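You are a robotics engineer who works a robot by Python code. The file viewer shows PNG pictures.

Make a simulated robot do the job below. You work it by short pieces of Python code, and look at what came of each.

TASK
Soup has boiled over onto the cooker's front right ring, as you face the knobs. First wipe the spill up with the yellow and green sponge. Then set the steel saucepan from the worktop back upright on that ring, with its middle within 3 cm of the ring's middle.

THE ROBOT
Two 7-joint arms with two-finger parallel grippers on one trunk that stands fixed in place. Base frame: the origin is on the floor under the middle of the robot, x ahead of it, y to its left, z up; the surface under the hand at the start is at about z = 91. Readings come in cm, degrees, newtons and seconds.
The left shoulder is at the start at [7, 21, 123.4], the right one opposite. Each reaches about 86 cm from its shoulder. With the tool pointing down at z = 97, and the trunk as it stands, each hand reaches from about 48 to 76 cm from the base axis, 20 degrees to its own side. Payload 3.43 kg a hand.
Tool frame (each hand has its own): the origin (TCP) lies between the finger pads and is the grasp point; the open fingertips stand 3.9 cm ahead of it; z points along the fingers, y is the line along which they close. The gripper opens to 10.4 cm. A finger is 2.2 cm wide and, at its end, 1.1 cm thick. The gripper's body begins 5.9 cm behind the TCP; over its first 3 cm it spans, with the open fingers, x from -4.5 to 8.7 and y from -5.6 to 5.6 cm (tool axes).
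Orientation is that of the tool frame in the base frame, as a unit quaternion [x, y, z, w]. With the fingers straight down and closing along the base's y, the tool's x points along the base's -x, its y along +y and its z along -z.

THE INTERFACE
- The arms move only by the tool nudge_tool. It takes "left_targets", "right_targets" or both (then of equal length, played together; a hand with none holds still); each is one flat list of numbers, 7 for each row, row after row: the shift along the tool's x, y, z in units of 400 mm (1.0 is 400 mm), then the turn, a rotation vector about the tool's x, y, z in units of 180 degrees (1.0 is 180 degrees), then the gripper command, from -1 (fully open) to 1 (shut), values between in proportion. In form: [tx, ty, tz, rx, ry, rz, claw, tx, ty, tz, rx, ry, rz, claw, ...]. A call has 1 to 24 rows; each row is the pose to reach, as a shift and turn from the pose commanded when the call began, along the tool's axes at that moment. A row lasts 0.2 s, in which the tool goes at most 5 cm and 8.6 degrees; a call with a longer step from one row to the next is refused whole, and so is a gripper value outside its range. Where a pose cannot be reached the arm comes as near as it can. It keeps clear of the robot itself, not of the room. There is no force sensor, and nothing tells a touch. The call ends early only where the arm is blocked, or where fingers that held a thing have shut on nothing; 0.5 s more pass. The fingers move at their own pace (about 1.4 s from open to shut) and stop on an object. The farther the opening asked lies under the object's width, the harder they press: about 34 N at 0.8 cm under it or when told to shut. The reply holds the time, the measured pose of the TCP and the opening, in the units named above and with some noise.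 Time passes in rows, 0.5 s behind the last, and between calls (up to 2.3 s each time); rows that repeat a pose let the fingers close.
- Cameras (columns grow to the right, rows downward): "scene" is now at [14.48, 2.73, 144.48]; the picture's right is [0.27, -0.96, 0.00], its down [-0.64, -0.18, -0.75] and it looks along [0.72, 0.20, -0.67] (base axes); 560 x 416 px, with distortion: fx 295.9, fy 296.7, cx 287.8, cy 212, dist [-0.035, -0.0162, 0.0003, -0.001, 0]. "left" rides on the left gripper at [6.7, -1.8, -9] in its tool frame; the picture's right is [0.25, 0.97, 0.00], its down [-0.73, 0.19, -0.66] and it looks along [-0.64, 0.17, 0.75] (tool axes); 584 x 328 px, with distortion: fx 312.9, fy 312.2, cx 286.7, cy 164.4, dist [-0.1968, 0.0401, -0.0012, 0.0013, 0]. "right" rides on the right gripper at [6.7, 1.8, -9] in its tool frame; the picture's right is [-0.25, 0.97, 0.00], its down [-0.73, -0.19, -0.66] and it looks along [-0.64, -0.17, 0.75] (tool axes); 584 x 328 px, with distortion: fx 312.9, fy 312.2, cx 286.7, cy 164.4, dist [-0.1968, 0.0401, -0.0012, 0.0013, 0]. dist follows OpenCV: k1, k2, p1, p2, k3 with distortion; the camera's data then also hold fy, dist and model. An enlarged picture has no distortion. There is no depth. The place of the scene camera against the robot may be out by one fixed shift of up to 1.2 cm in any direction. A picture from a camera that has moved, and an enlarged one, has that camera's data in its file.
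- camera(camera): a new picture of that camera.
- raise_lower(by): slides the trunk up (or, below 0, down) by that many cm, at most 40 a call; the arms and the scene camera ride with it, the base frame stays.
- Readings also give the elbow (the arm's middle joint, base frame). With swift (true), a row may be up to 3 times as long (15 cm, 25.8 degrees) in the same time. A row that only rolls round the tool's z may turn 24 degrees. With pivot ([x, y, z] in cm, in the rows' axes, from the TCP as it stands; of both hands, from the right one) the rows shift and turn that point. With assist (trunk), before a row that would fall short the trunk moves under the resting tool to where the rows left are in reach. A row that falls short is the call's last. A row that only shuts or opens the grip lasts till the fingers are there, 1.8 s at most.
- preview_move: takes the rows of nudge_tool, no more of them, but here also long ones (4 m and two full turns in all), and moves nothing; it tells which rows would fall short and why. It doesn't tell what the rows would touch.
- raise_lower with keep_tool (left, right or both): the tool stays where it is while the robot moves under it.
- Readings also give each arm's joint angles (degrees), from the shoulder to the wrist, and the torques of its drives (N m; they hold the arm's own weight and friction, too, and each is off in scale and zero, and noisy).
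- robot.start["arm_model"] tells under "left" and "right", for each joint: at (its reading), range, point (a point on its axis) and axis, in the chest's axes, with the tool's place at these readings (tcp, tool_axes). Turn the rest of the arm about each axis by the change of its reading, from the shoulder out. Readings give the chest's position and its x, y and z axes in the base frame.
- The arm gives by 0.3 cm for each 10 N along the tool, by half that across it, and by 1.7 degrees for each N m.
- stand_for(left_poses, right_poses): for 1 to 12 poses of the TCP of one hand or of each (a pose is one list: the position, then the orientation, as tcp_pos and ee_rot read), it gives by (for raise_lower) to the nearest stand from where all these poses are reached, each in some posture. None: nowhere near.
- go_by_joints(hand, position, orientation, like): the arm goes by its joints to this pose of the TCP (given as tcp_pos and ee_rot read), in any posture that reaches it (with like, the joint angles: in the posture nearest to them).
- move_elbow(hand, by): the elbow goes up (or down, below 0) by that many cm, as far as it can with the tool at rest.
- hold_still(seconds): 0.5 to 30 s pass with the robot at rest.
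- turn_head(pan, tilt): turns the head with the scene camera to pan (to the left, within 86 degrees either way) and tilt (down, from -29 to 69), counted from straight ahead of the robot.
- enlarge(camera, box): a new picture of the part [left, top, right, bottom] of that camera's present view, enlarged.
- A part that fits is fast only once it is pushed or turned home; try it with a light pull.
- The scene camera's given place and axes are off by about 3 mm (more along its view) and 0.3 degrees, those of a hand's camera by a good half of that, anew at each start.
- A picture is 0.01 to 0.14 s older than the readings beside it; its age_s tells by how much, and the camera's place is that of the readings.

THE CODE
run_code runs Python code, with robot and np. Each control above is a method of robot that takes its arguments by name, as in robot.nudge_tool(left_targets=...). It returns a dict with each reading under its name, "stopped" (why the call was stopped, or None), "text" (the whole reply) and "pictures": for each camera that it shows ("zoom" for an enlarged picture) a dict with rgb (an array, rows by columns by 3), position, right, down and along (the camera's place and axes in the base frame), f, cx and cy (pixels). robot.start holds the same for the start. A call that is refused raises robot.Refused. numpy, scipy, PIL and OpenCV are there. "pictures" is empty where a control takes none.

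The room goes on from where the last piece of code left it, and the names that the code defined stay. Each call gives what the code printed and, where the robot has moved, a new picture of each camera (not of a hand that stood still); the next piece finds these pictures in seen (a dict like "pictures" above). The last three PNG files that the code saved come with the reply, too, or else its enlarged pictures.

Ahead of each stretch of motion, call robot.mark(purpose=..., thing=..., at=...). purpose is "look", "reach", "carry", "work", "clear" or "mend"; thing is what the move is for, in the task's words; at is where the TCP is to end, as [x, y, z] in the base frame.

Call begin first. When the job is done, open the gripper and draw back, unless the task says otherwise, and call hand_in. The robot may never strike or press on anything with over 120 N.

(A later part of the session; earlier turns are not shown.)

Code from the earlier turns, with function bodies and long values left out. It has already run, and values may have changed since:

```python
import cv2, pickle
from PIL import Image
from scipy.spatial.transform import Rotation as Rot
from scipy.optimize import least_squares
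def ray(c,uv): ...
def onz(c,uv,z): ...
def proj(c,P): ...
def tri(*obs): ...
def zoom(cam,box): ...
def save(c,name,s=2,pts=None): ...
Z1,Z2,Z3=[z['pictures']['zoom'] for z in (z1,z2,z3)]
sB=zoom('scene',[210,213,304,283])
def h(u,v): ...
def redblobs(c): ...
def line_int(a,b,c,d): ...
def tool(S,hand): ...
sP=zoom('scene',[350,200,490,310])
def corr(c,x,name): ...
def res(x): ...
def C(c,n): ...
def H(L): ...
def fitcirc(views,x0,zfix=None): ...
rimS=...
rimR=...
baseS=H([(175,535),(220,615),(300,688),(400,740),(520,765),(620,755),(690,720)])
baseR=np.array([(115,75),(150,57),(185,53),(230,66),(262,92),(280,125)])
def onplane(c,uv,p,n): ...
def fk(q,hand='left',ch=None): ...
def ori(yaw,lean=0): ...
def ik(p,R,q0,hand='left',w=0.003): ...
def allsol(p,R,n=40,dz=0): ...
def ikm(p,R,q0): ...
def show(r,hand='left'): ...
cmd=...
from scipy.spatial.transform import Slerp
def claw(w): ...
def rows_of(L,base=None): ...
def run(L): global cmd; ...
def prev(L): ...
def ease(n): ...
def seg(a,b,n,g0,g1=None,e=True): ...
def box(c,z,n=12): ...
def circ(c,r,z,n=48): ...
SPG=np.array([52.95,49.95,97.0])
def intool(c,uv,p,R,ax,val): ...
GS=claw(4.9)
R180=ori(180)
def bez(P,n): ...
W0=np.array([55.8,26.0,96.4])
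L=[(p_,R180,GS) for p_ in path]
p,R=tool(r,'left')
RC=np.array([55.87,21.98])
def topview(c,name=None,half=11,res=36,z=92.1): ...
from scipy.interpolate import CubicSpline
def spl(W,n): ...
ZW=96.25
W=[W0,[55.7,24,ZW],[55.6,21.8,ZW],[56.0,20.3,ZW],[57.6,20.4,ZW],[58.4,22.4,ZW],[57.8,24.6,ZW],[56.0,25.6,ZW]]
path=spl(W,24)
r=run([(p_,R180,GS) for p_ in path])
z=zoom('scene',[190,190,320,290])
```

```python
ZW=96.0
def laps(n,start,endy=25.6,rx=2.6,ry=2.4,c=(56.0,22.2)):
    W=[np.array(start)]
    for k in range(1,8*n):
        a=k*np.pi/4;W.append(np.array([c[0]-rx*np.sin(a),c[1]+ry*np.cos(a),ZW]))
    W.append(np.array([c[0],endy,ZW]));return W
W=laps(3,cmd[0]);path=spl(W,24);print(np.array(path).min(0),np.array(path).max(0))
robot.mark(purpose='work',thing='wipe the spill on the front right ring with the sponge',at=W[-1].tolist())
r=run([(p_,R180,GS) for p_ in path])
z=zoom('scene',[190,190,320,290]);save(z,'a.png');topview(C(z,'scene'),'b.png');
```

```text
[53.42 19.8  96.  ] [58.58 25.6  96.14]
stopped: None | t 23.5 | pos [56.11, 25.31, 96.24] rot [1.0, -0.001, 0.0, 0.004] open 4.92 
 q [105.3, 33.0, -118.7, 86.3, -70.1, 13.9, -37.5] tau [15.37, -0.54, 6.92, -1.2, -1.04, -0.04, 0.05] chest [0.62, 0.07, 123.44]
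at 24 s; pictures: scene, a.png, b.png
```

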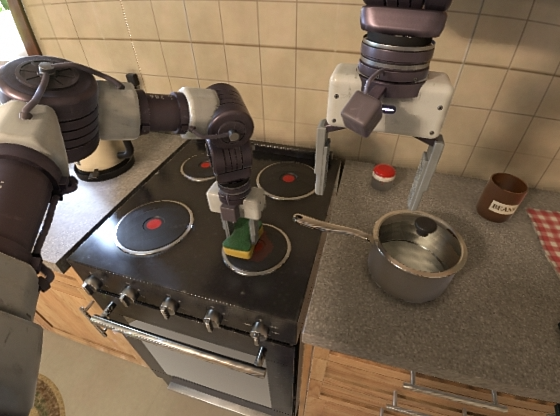

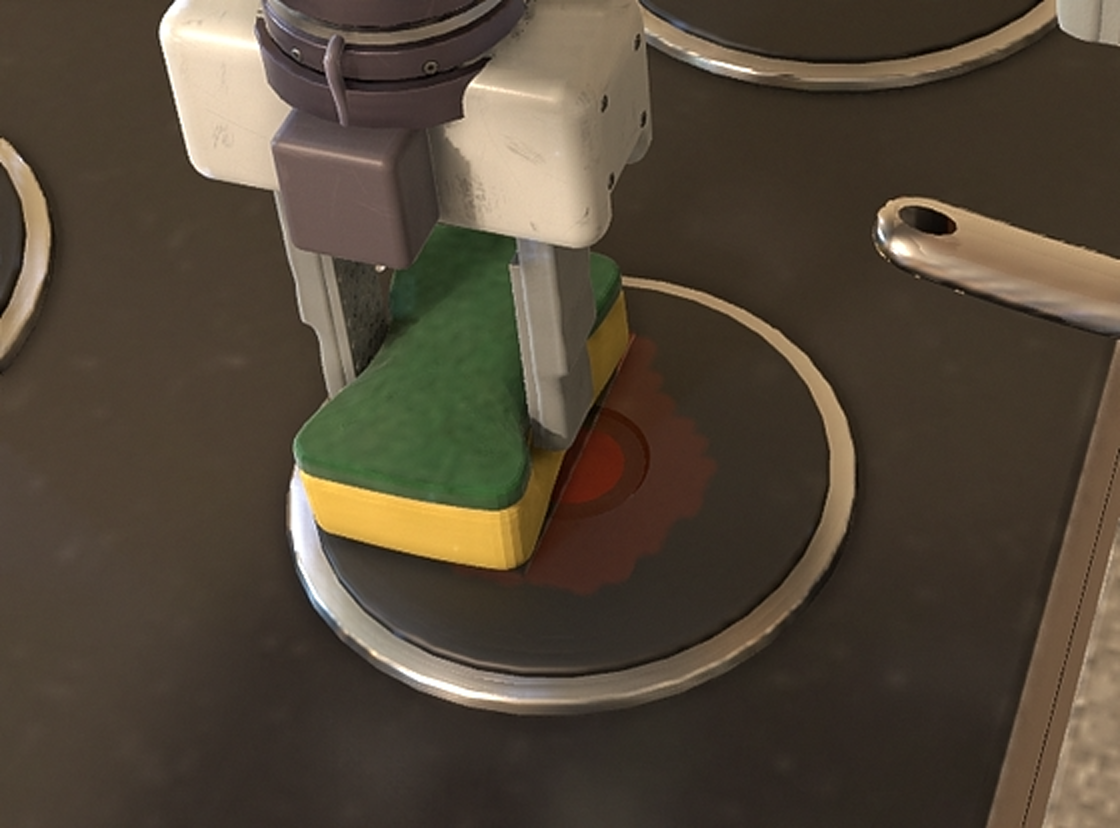

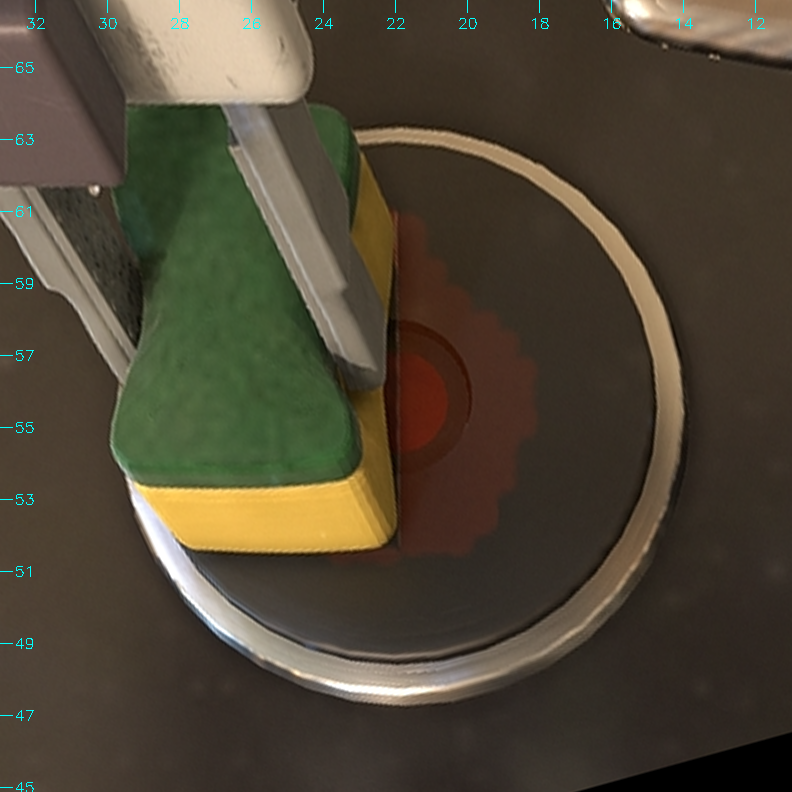

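```python
def redness(c):
    c=C(c,'scene');im=cv2.GaussianBlur(np.array(c['rgb']).astype(np.float32),(0,0),1.5);o=[]
    for P in [(52.3,21),(53.3,21.2),(53,19.8),(55.8,18.6),(56,19.4),(58.4,21),(60.3,21.5),(55,16.5),(50,21),(60,18.8)]:
        u,v=proj(c,[*P,92.1])[0].round().astype(int);o.append(im[v,u,0]/im[v,u,1])
    return np.array(o)
print(redness(z))
ZW=95.8
W=laps(3,cmd[0],rx=3.0,ry=2.3);path=spl(W,24);print(np.array(path).min(0),np.array(path).max(0))
robot.mark(purpose='work',thing='wipe the spill on the front right ring with the sponge',at=W[-1].tolist())
r=run([(p_,R180,GS) for p_ in path])
z=zoom('scene',[190,190,320,290]);save(z,'a.png');topview(C(z,'scene'),'b.png');print(redness(z))
```

```text
[1.71 1.85 1.67 1.62 1.64 1.7  1.73 1.18 1.12 1.19]
[53.04 19.9  95.8 ] [58.96 25.6  95.91]
stopped: None | t 28.8 | pos [56.22, 25.22, 96.17] rot [1.0, -0.001, 0.001, 0.004] open 4.92 
 q [105.1, 33.1, -118.7, 86.3, -69.9, 13.7, -37.5] tau [14.46, -0.3, 6.41, -0.71, -1.23, 0.16, 0.07] chest [0.63, 0.05, 123.43]
[1.46 1.53 1.43 1.45 1.43 1.48 1.52 1.17 1.12 1.2 ]
at 29 s; pictures: scene, a.png, b.png
```

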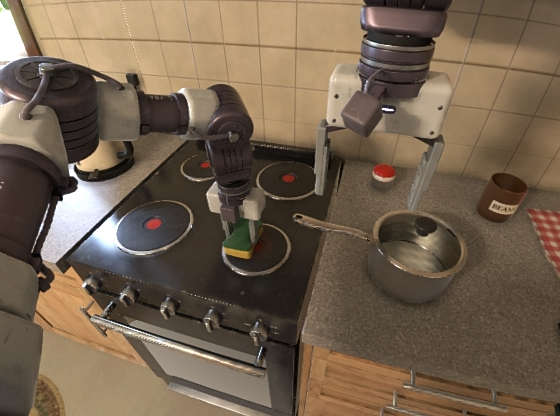

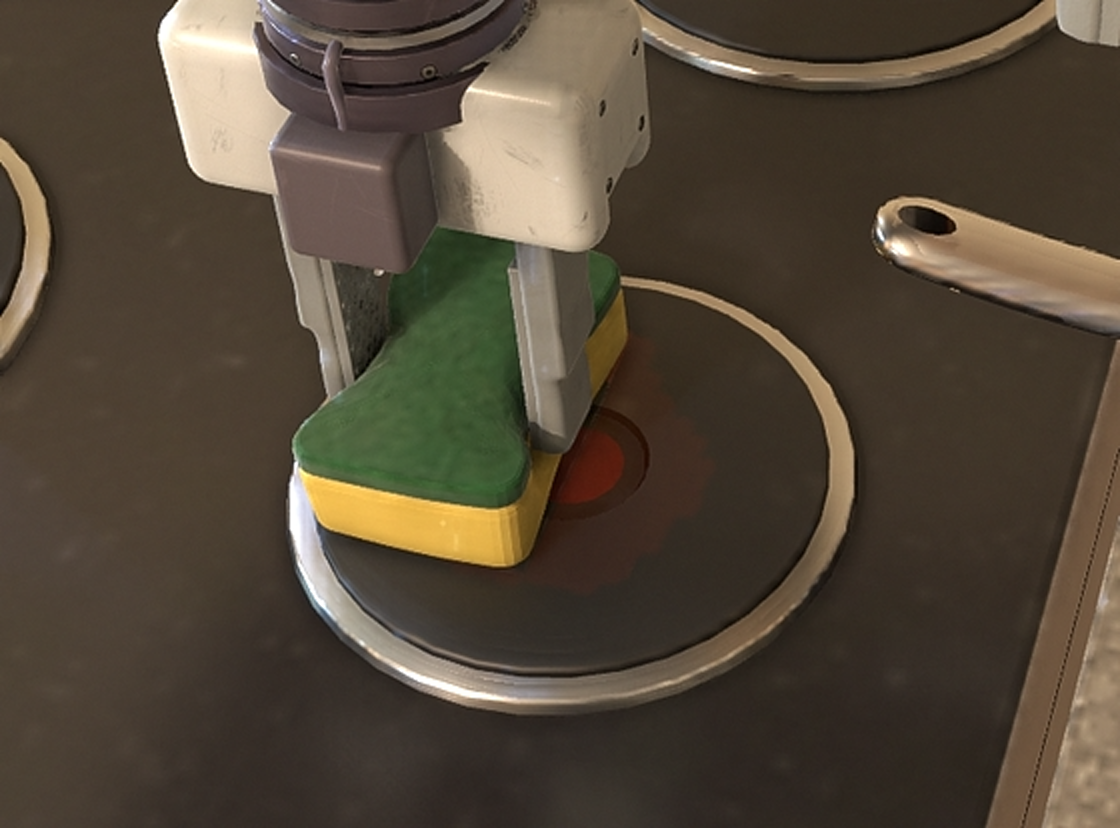

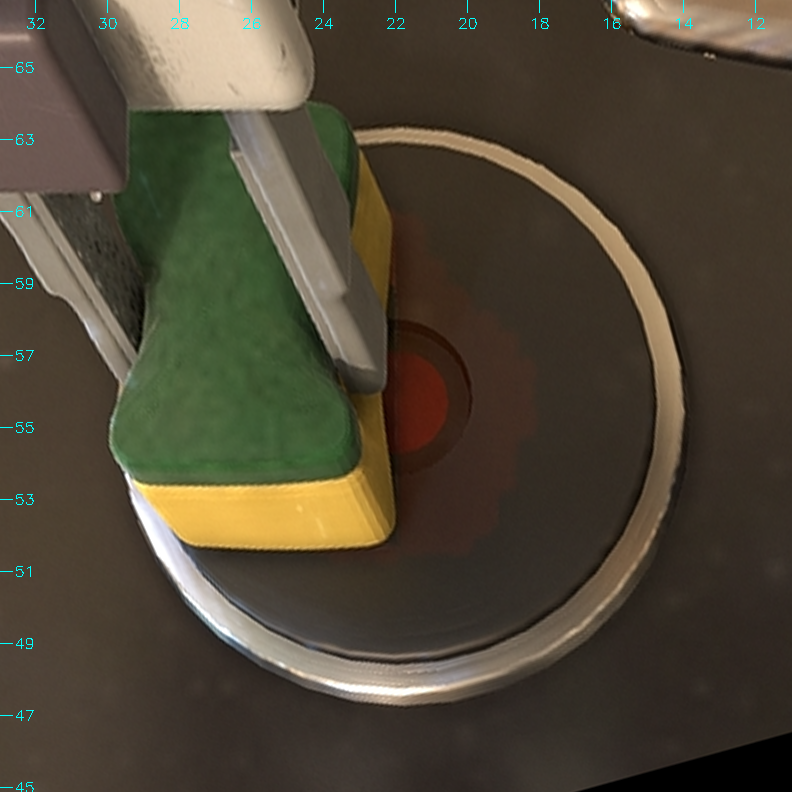

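```python
W=laps(3,cmd[0],rx=3.2,ry=2.4,c=(56.0,22.3),endy=26.5);path=spl(W,24)
robot.mark(purpose='work',thing='wipe the spill on the front right ring with the sponge',at=W[-1].tolist())
r=run([(p_,R180,GS) for p_ in path])
z=zoom('scene',[190,190,320,290]);save(z,'a.png');topview(C(z,'scene'),'b.png');print(redness(z))
```

```text
stopped: None | t 34.1 | pos [56.17, 26.05, 96.07] rot [1.0, -0.001, 0.001, 0.004] open 4.92 
 q [106.1, 33.6, -120.8, 86.3, -68.6, 14.6, -38.1] tau [14.36, -1.48, 5.76, -2.01, -1.19, 0.02, 0.02] chest [0.53, 0.08, 123.28]
[1.3  1.31 1.28 1.3  1.31 1.37 1.34 1.18 1.1  1.19]
at 34 s; pictures: scene, left, a.png, b.png
```

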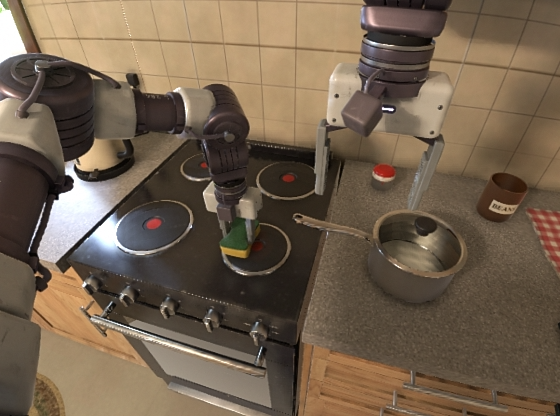

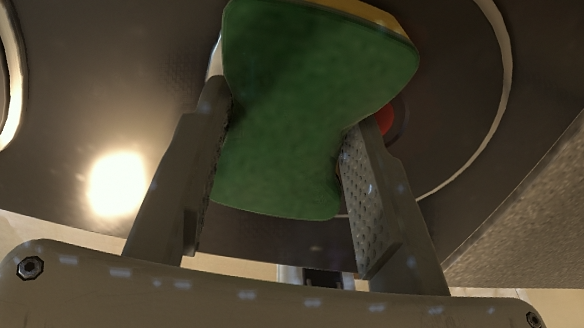

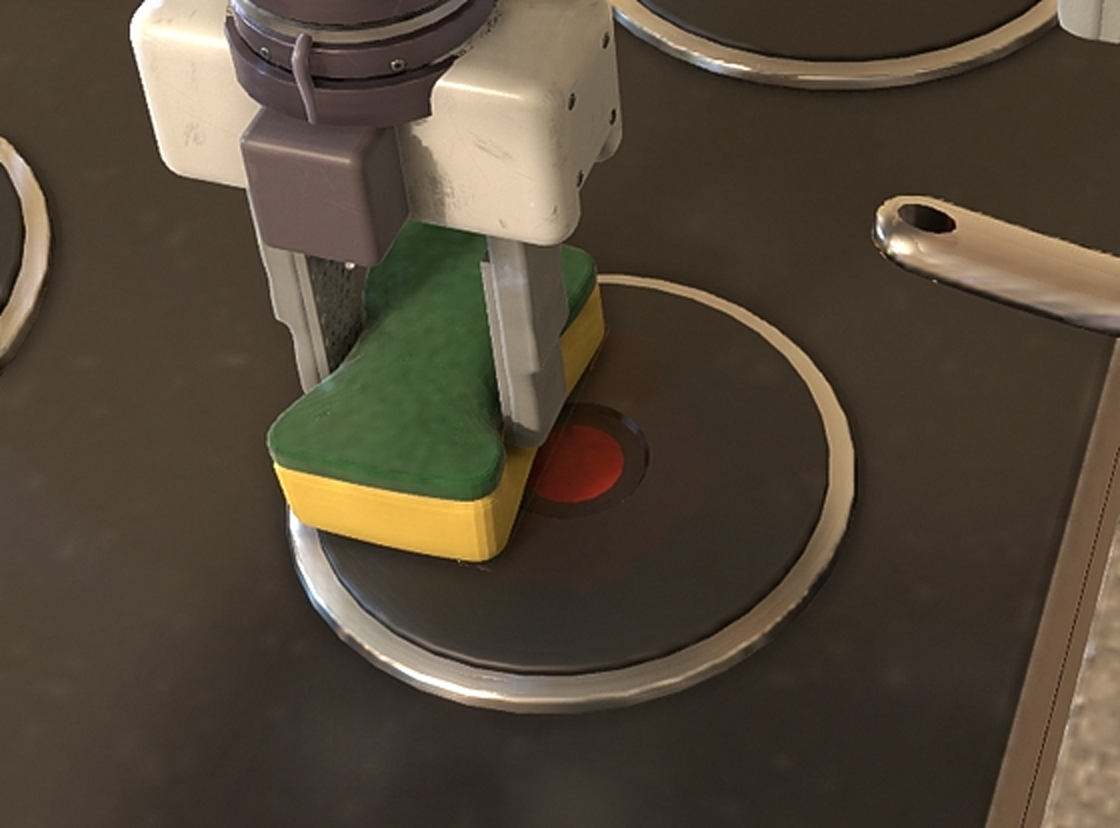

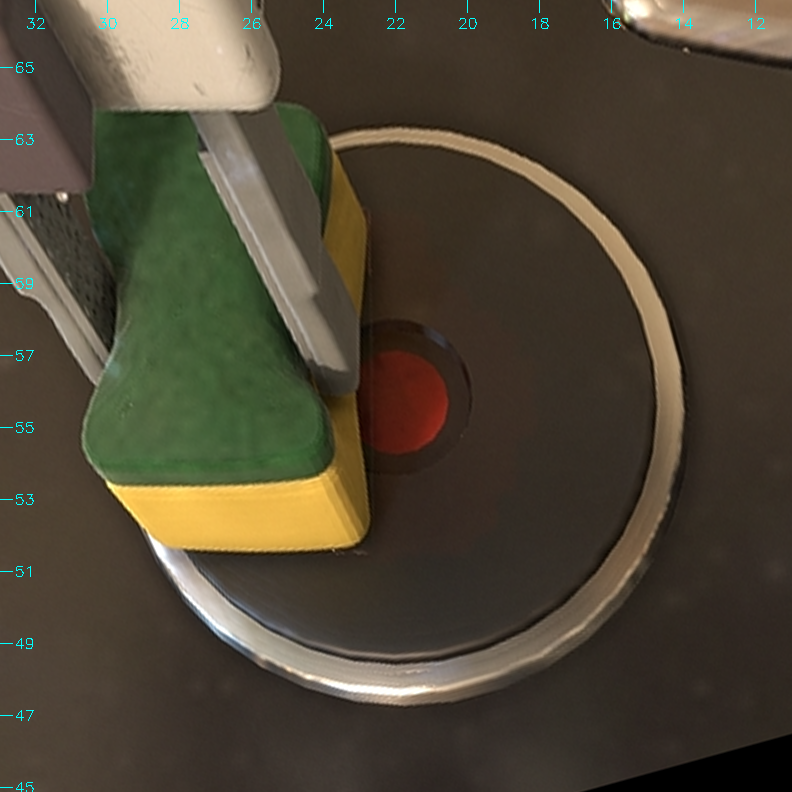

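```python
B0=np.array([52.95,49.95,96.55])
path=bez([cmd[0],cmd[0]+[0,0,7],B0+[0,0,7],B0],15)
L=[(p_,R180,GS) for p_ in path]
robot.mark(purpose='carry',thing='yellow and green sponge',at=B0.tolist())
r=run(L)
z=zoom('scene',[205,205,310,290]);print(redness(z));save(z,'a.png')
z2=zoom('scene',[108,190,202,260]);save(C(z2,'scene'),'b.png',pts=np.vstack([box(SPG,95.25),box(SPG,92.05)]))
```

```text
stopped: None | t 37.5 | pos [52.93, 49.8, 96.69] rot [1.0, 0.0, -0.001, 0.001] open 4.92 
 q [109.5, 52.0, -130.0, 67.6, -71.5, 20.1, -75.2] tau [13.83, -6.13, 7.72, -3.42, -0.2, -0.09, 0.0] chest [0.52, 0.18, 123.41]
[1.2  1.21 1.22 1.23 1.24 1.21 1.25 1.19 1.11 1.2 ]
at 37 s; pictures: scene, left, a.png, b.png
```

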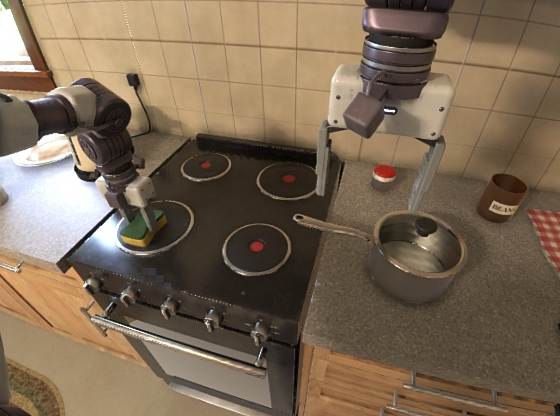

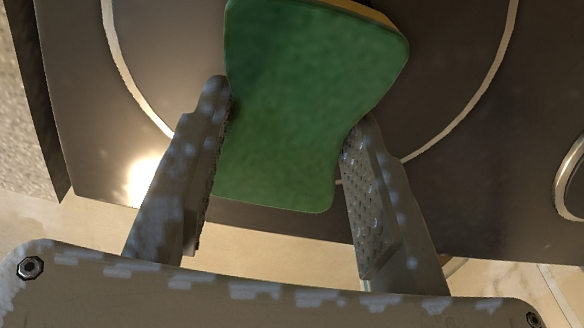

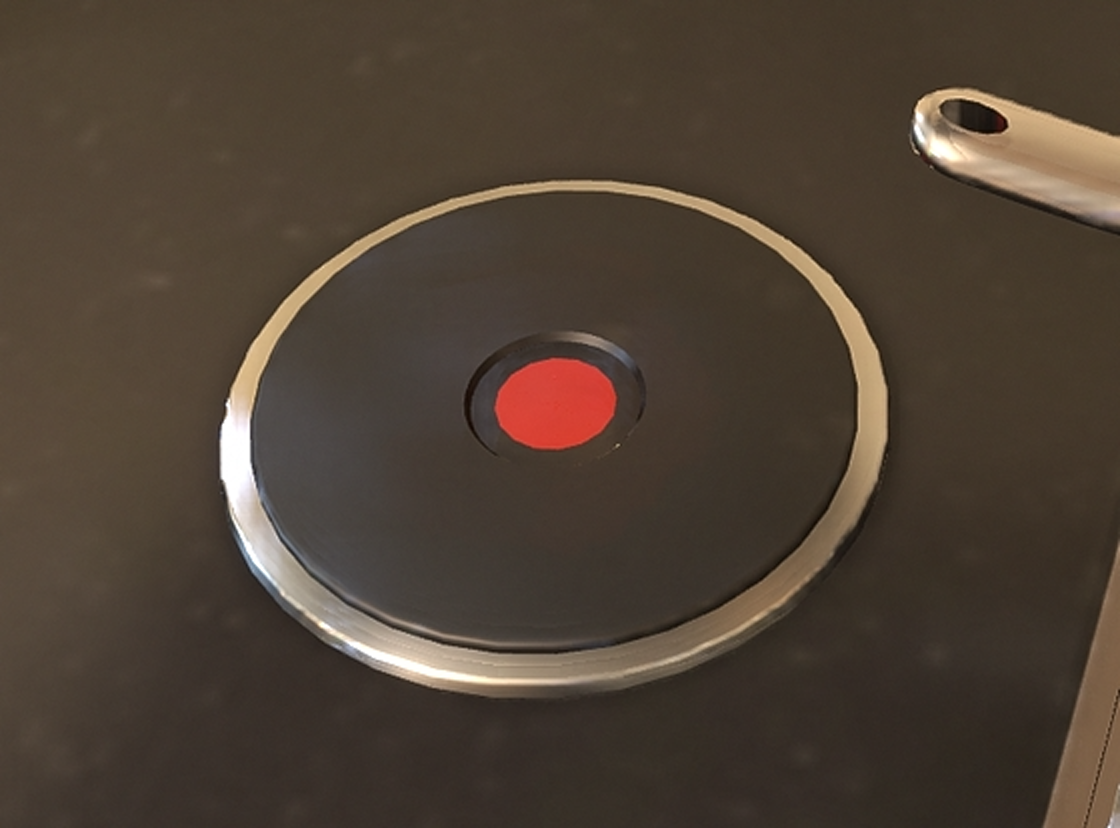

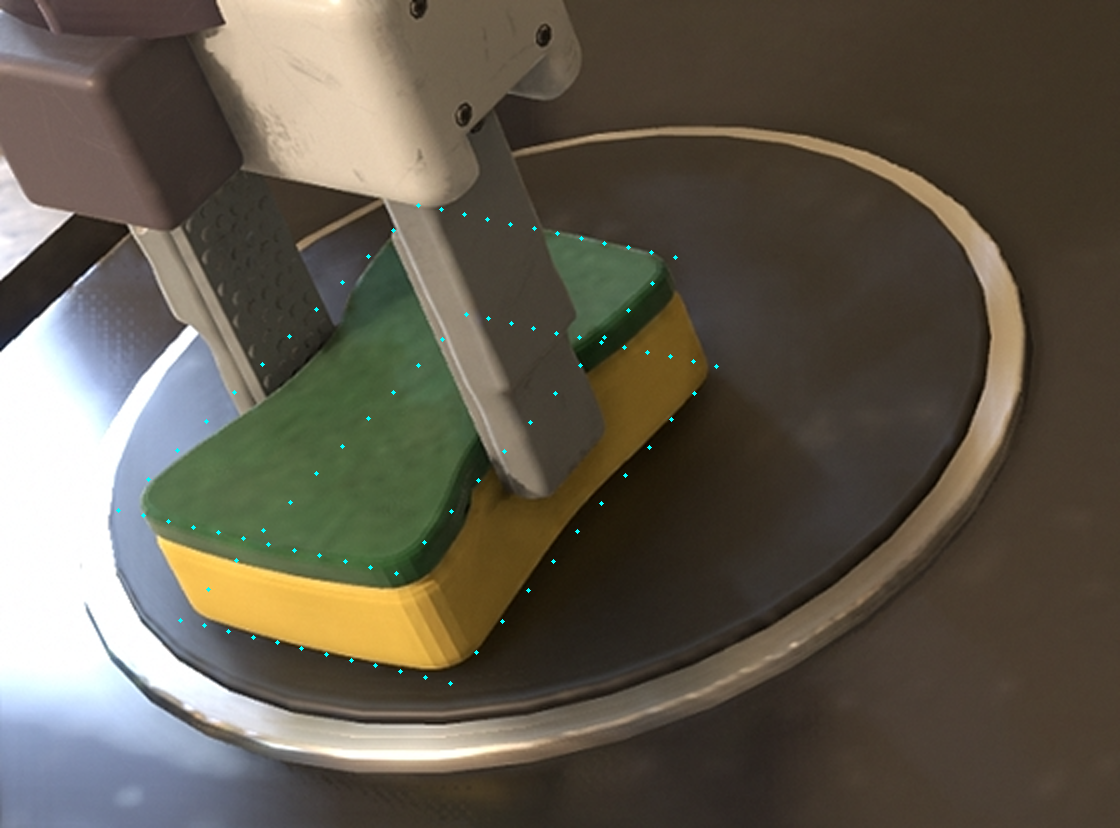

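```python
TH=43.;RP=ori(90,90-TH)
GP=np.array([58.99,1.0,99.03]);TP=GP-RP.apply([0,0,0.5]);PRE=TP+[0,3.0,5.5]
UP=B0+[0,-0.3,4.5]
L1=[(B0,R180,claw(8.6))]+seg((B0,R180),(UP,R180),3,claw(8.6))
n=20
path=bez([UP,UP+[0,-2,7],PRE+[0,12,6],PRE],n)
sl=Slerp([0,1],Rot.concatenate([R180,RP]))
L2=[(p_,sl(s),claw(8.6+(5.0-8.6)*s)) for p_,s in zip(path,ease(n))]
print(TP,PRE);prev(L1+L2)
robot.mark(purpose='clear',thing='yellow and green sponge',at=UP.tolist())
r=run(L1)
txt=robot.preview_move(left_targets=rows_of(L2))['text'];print(txt)
if 'every row is in reach' in txt and r['stopped'] is None:
    robot.mark(purpose='reach',thing='steel saucepan',at=TP.tolist())
    r=run(L2)
    z=zoom('scene',[255,140,395,260]);p,R=tool(r,'left')
    save(C(z,'scene'),'a.png',pts=p+R.apply([[-4.5,1.5,zz] for zz in(-5.9,-6.7,-10.4)]+[[sx*1.06,3.5,2.85] for sx in(1,-1)]))
```

```text
[58.99  1.37 99.37] [ 58.99   4.37 104.87]
every row is in reach
stopped: None | t 39.3 | pos [52.97, 49.72, 101.02] rot [1.0, 0.0, -0.001, 0.002] open 8.6 
 q [114.8, 51.3, -129.9, 67.6, -77.0, 21.6, -76.6] tau [14.58, -7.04, 8.06, -3.1, -0.13, -0.01, 0.07] chest [0.55, 0.19, 123.39]
every row is in reach
stopped: None | t 43.8 | pos [58.91, 4.25, 104.9] rot [0.65, -0.646, 0.281, 0.283] open 5.06 
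 q [100.1, 32.3, -107.6, 85.3, -34.6, 33.2, -110.1] tau [17.05, -1.02, 12.84, -1.17, 1.75, 0.26, 0.01] chest [0.55, 0.08, 123.3]
at 44 s; pictures: scene, left, a.png
```

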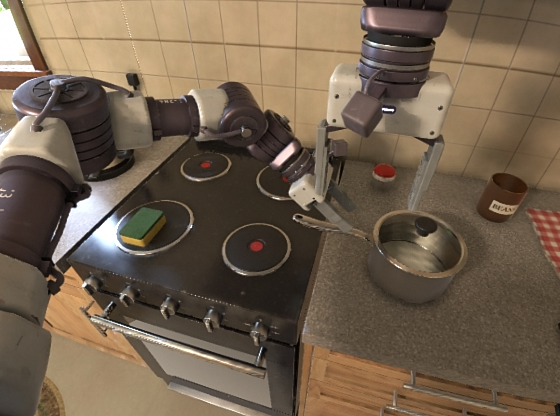

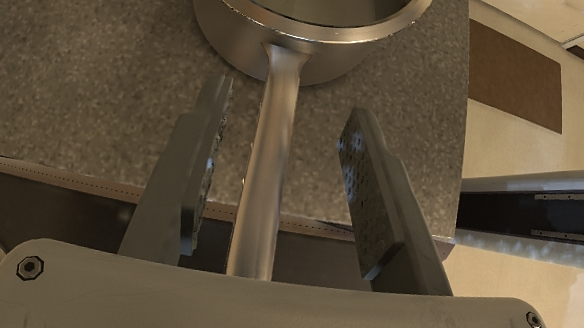

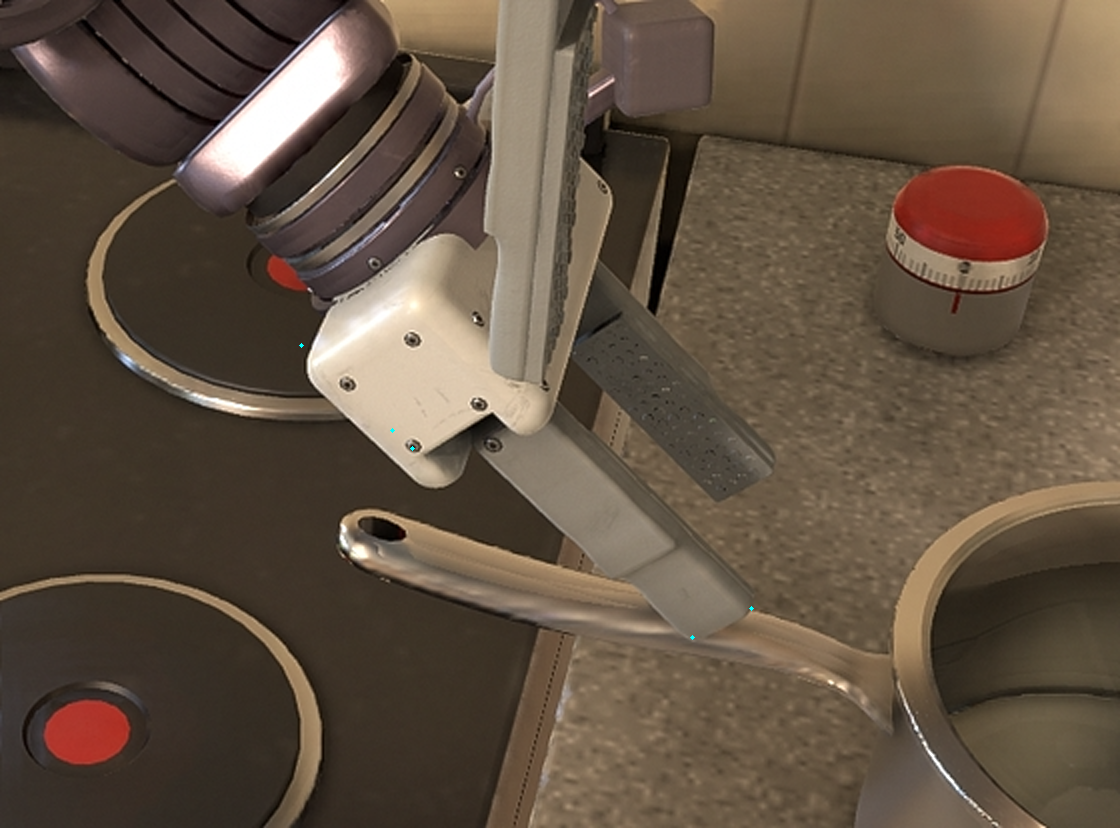

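```python
lz=zoom('left',[150,20,420,300])
ys=np.array([-1,0,1,2,3,4,6,8,10]);zc=np.array([98.7,98.9,99.03,99.1,99.13,99.13,99.17,99.32,99.6]);wd=np.array([1.95,1.94,2.0,2.07,2.15,2.25,2.4,2.52,2.64])
xs=59.12-0.25*(ys+11.85)/24.55
save(C(lz,'left'),'a.png',pts=np.vstack([np.stack([xs+s*wd/2,ys,zc],1) for s in(1,-1)]+[circ([59.16,-11.85],9.06,100.28,120),circ([59.16,-11.85],8.47,91,120)]))
rz=zoom('right',[270,60,450,220]);save(C(rz,'right'),'b.png',pts=p+R.apply([[-4.5,y,zz] for y in(1.5,-1.5) for zz in(-5.9,-6.7)]))
```

```text
at 44 s; pictures: a.png, b.png
```

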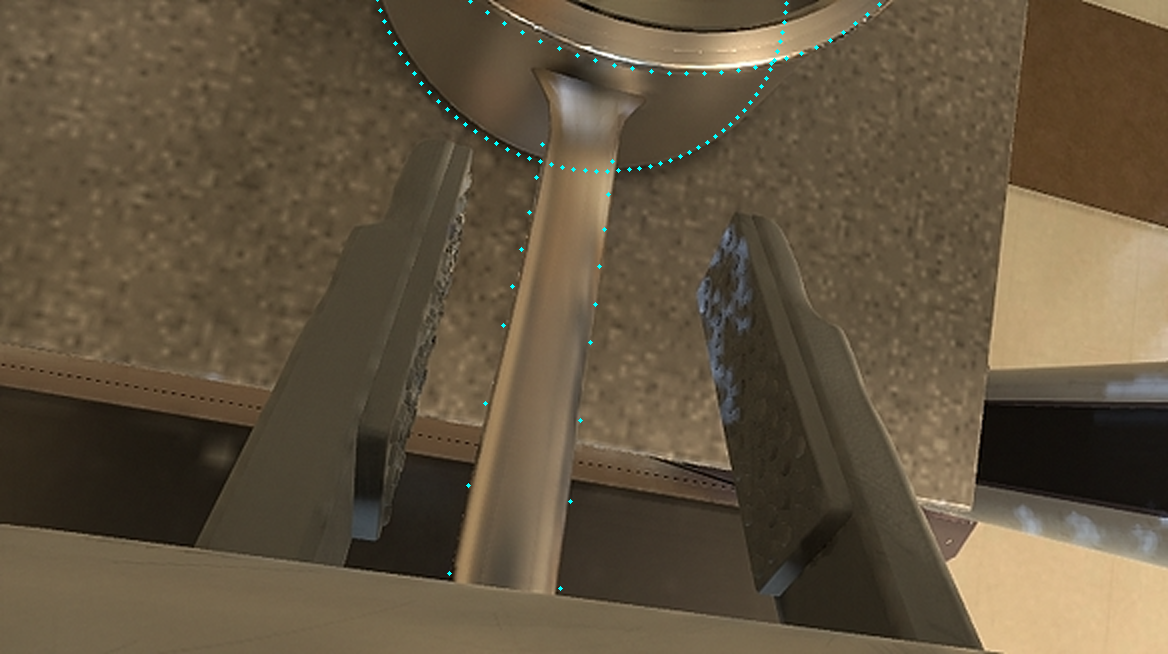

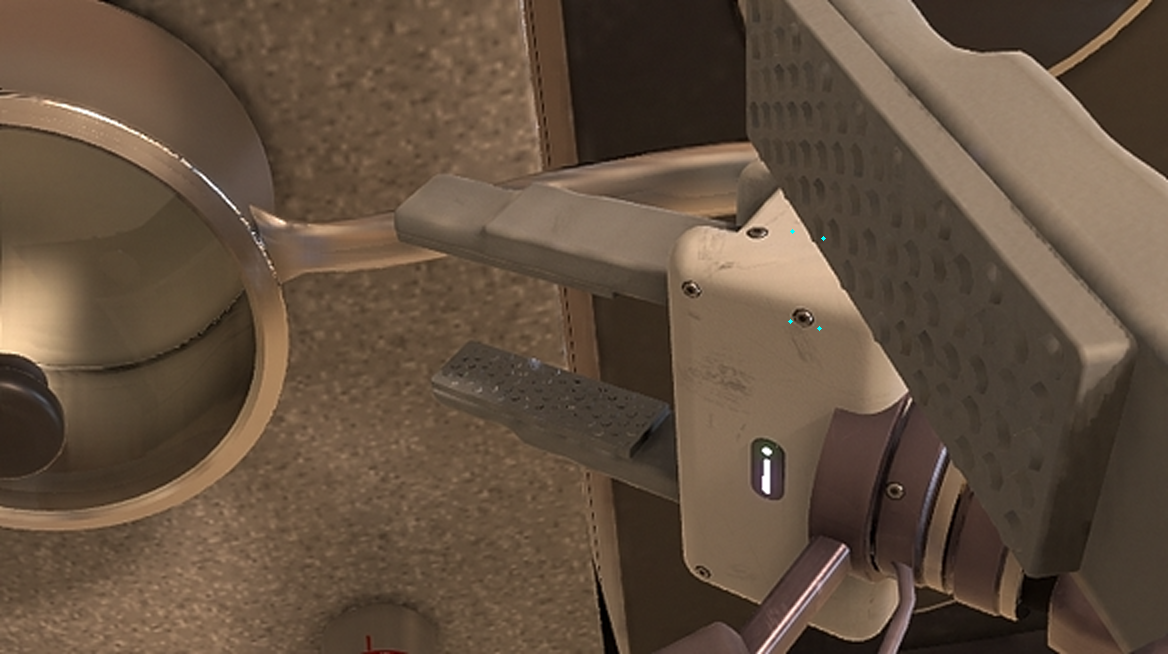

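```python
tau_free=r
RP=Rot.from_euler('z',0.5,degrees=True)*ori(90,90-TH)
GP=np.array([58.96,0.9,99.0]);TP=GP-RP.apply([0,0,0.45])
path=bez([cmd[0],TP+[0,0.8,2.5],TP],7)
L=[(p_,RP,claw(5.0-1.2*s)) for p_,s in zip(path,ease(7))]+[(TP,RP,1.0)]
prev(L)
robot.mark(purpose='reach',thing='steel saucepan',at=TP.tolist())
r=run(L);rgrip=r
z=zoom('scene',[270,160,480,315]);p,R=tool(r,'left')
PANC=np.array([59.16,-11.85,91.0])
def panpts(): return np.vstack([circ(PANC,9.06,100.28,60),circ(PANC,8.47,91,60)])
save(C(z,'scene'),'a.png',pts=panpts());zg=z
lg=zoom('left',[100,0,484,300]);save(lg,'b.png')
rz=zoom('right',[270,60,450,180]);save(rz,'c.png')
```

```text
every row is in reach
stopped: None | t 47.0 | pos [58.89, 1.28, 99.3] rot [0.651, -0.645, 0.282, 0.283] open 2.05 
 q [93.5, 28.2, -108.0, 82.8, -30.9, 28.3, -111.4] tau [18.05, 1.38, 12.59, -1.28, 1.72, 0.29, 0.02] chest [0.56, 0.06, 123.3]
at 47 s; pictures: scene, left, a.png, b.png, c.png
```

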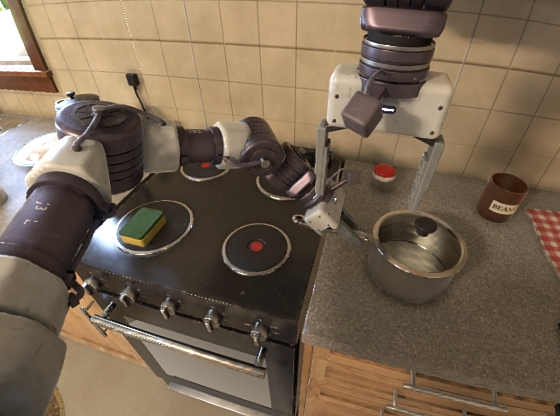

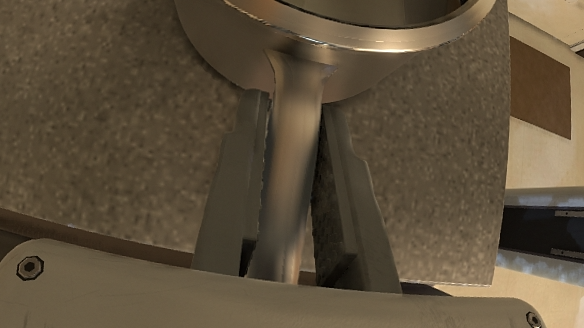

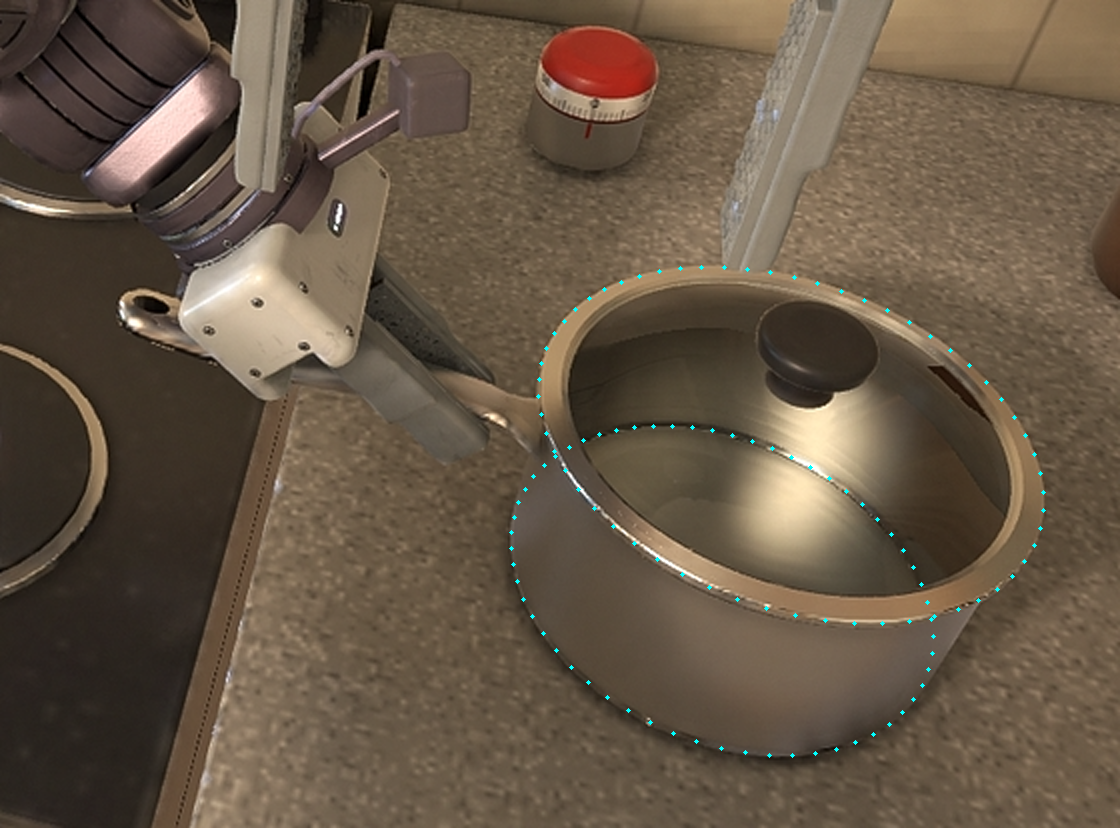

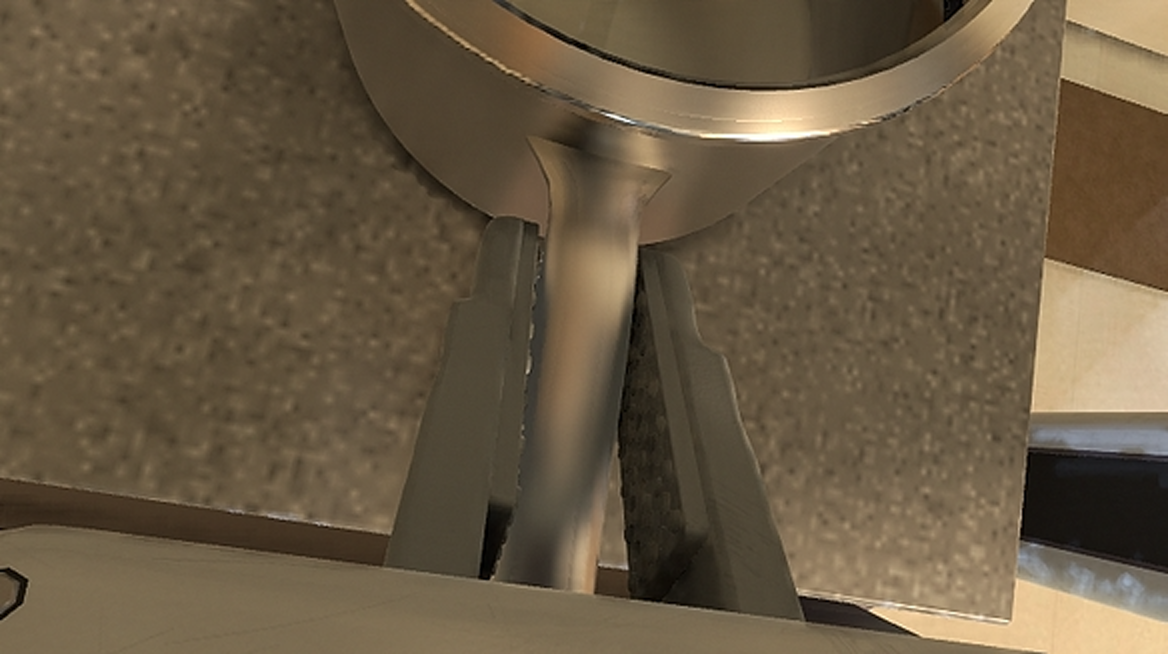

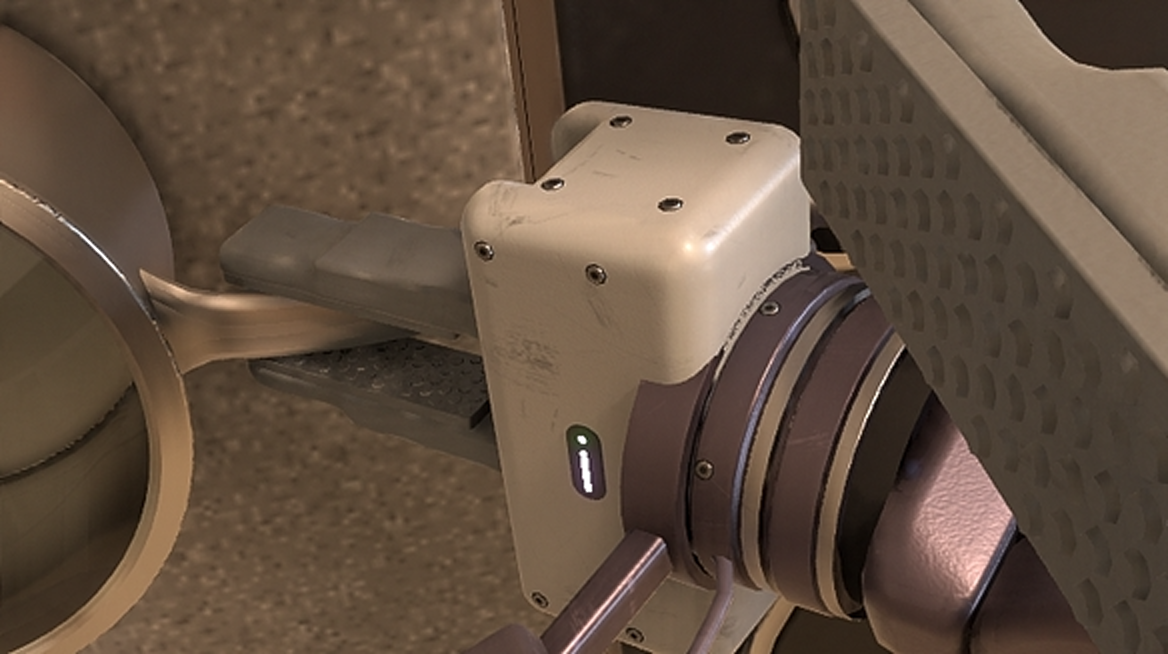

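```python
RL=Rot.from_euler('x',-4,degrees=True)*RP;LP=TP+[0,0.5,5.0]
robot.mark(purpose='carry',thing='steel saucepan',at=(TP+[RC[0]-PANC[0],RC[1]-PANC[1],1.05]).tolist())
r=run(seg(cmd,(LP,RL),8,1.0))
pg,Rg=tool(rgrip,'left')
def ride(P,r): p,R=tool(r,'left');return p+(R*Rg.inv()).apply(P-pg)
p,R=tool(r,'left');print('turn',(R*Rg.inv()).as_rotvec(degrees=True))
z=zoom('scene',[270,150,480,305]);save(C(z,'scene'),'a.png',pts=ride(panpts(),r))
l2=zoom('left',[100,0,484,300]);save(l2,'b.png')
rz=zoom('right',[120,40,440,240]);save(C(rz,'right'),'c.png',pts=ride(panpts(),r))
```

```text
stopped: None | t 49.8 | pos [58.85, 1.79, 104.26] rot [0.642, -0.635, 0.304, 0.302] open 2.05 
 q [96.3, 31.5, -104.7, 85.6, -31.5, 30.9, -109.1] tau [21.04, 0.27, 19.91, -2.02, 4.56, 1.09, 0.01] chest [0.63, 0.06, 123.39]
turn [-3.66 -0.2   0.18]
at 50 s; pictures: scene, left, a.png, b.png, c.png
```

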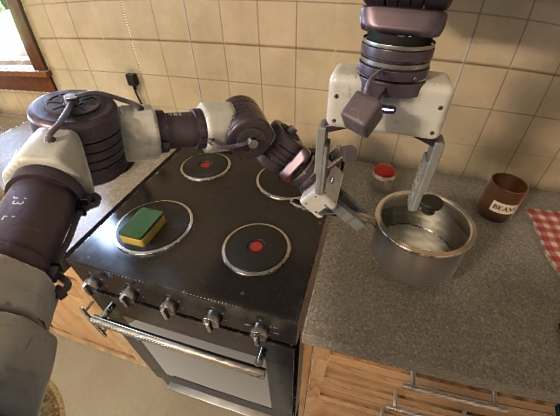

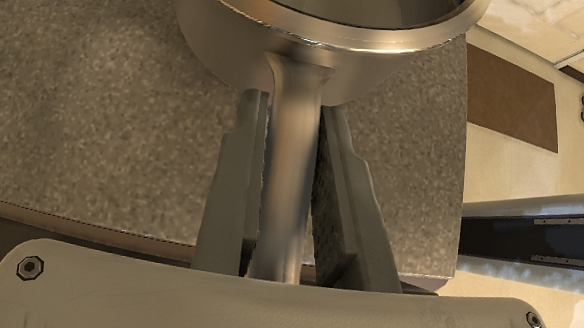

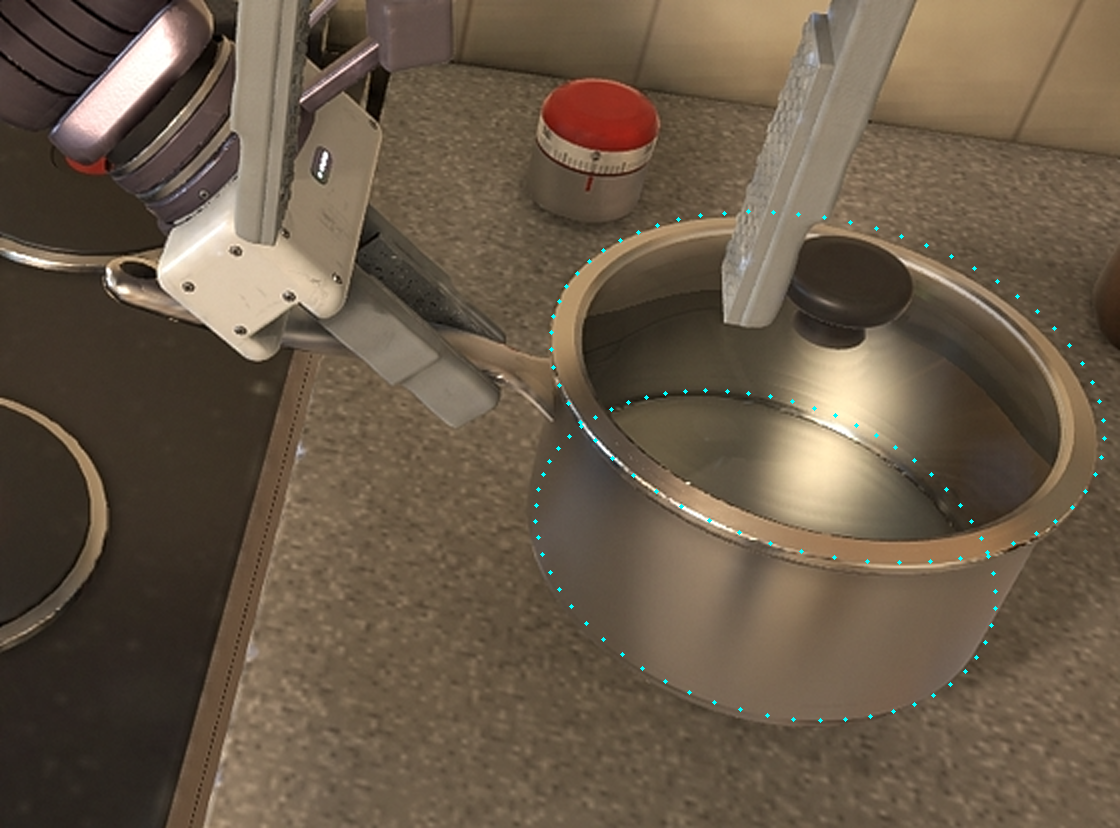

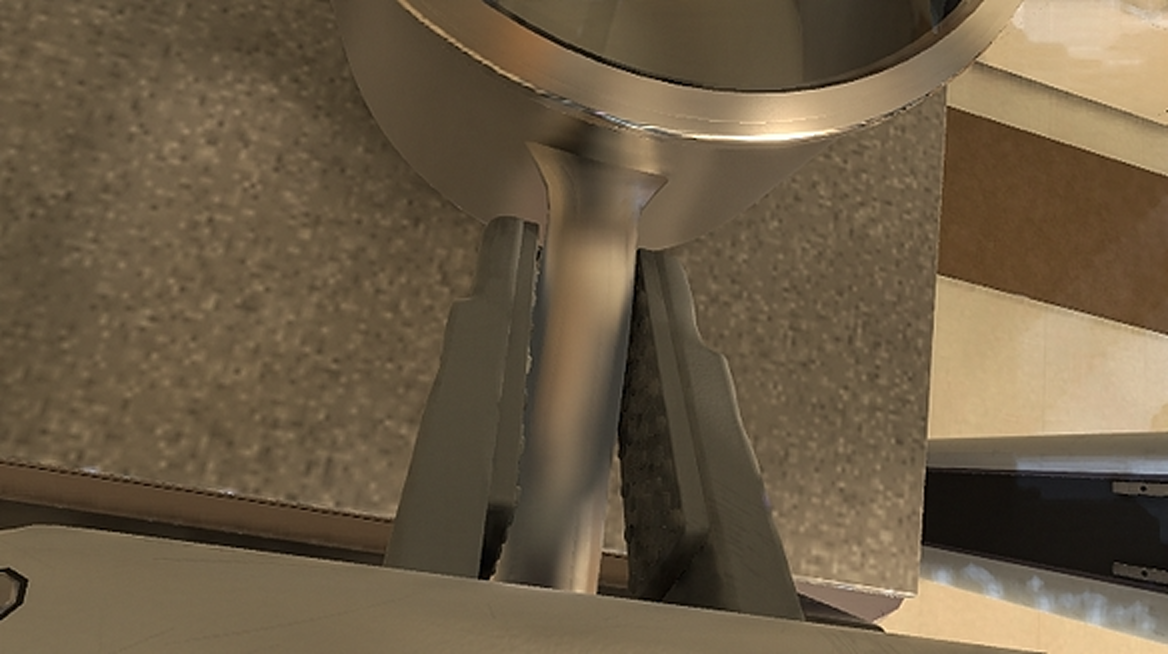

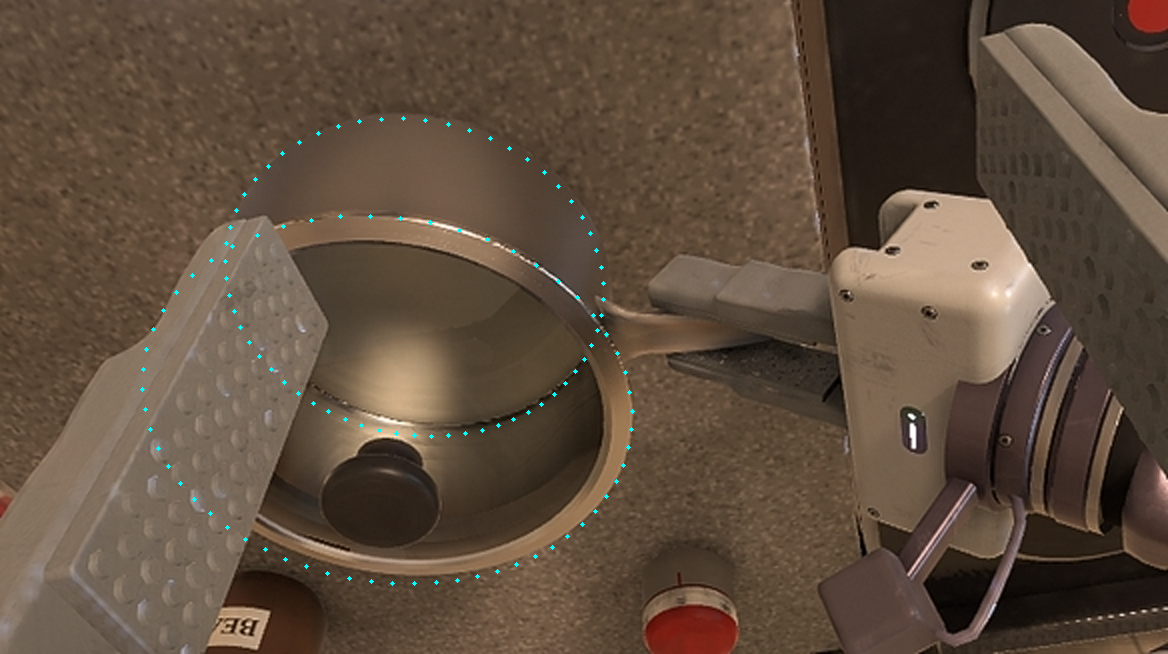

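```python
def panfit(views,x0):
    def rr(x):
        Rm=Rot.from_rotvec(np.radians([x[3],x[4],0]));n=Rm.apply([0,0,1]);o=[]
        for c,uv,hh,rad in views:
            cc=x[:3]+n*hh;o+=list(np.linalg.norm(onplane(c,uv,cc,n)-cc,axis=1)-rad)
        return np.array(o)
    s=least_squares(rr,x0);return s.x,np.abs(s.fun).max()
cs,cr=C(z,'scene'),C(rz,'right')
V=[(cs,H([(553,335),(580,270),(650,228),(715,216),(880,234),(990,290),(1065,360),(1096,440),(1075,510),(1000,558),(900,572),(780,555),(670,505),(590,435)]),9.28,9.06),
   (cs,H([(535,560),(580,625),(660,685),(750,718),(830,724),(900,711),(950,680)]),0,8.47),
   (cr,H([(290,221),(370,212),(470,232),(560,282),(615,345),(631,420),(600,500),(520,557),(410,576),(310,560),(260,535)]),9.28,9.06),
   (cr,H([(250,185),(310,133),(400,114),(490,133),(560,182),(600,250)]),0,8.47)]
pf,e=panfit(V,[59,-12,96,0,0]);print(pf,e,'rigid',ride(PANC[None],r))
print('start',panfit([(C(sP,'scene'),rimS,9.28,9.06),(C(Z3,'right'),rimR,9.28,9.06),(C(sP,'scene'),baseS,0,8.47),(C(Z3,'right'),baseR,0,8.47)],[59,-12,91,0,0]))
dR=Rot.from_rotvec(np.radians([-pf[3],0,0]))
RS=dR*RL;off=dR.apply(pf[:3]-cmd[0]);SET=np.array([RC[0],RC[1],92.05])-off;print('SET',SET,off)
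path=bez([cmd[0],cmd[0]+[-1,10,0.5],SET+[0,-4,5.5],SET+[0,0,5],SET+[0,0,1.2]],22)
sl=Slerp([0,1],Rot.concatenate([RL,RS]))
L=[(p_,sl(s),1.0) for p_,s in zip(path,ease(22))];print(np.array(path));prev(L+[(SET,RS,1.0)])
```

```text
[ 59.17 -11.59  96.55  -1.88  -0.51] 0.20383201633260306 rigid [[ 59.19 -11.84  96.82]]
start (array([ 59.09, -11.76,  91.1 ,   0.54,   0.05]), np.float64(0.2759218306247053))
SET [ 55.66  35.04 100.24] [  0.21 -13.06  -8.19]
[[ 58.94   1.94 104.32]
 [ 58.87   2.54 104.35]
 [ 58.78   3.5  104.4 ]
 [ 58.64   4.77 104.46]
 [ 58.48   6.32 104.53]
 [ 58.29   8.11 104.61]
 [ 58.07  10.09 104.7 ]
 [ 57.84  12.23 104.79]
 [ 57.6   14.49 104.88]
 [ 57.35  16.82 104.95]
 [ 57.1   19.2  105.01]
 [ 56.85  21.58 105.05]
 [ 56.61  23.92 105.05]
 [ 56.38  26.18 105.01]
 [ 56.18  28.32 104.91]
 [ 56.    30.3  104.71]
 [ 55.85  32.06 104.4 ]
 [ 55.74  33.52 103.89]
 [ 55.67  34.53 103.12]
 [ 55.66  34.95 102.26]
 [ 55.66  35.03 101.65]
 [ 55.66  35.04 101.44]]
every row is in reach
at 50 s; pictures: scene
```

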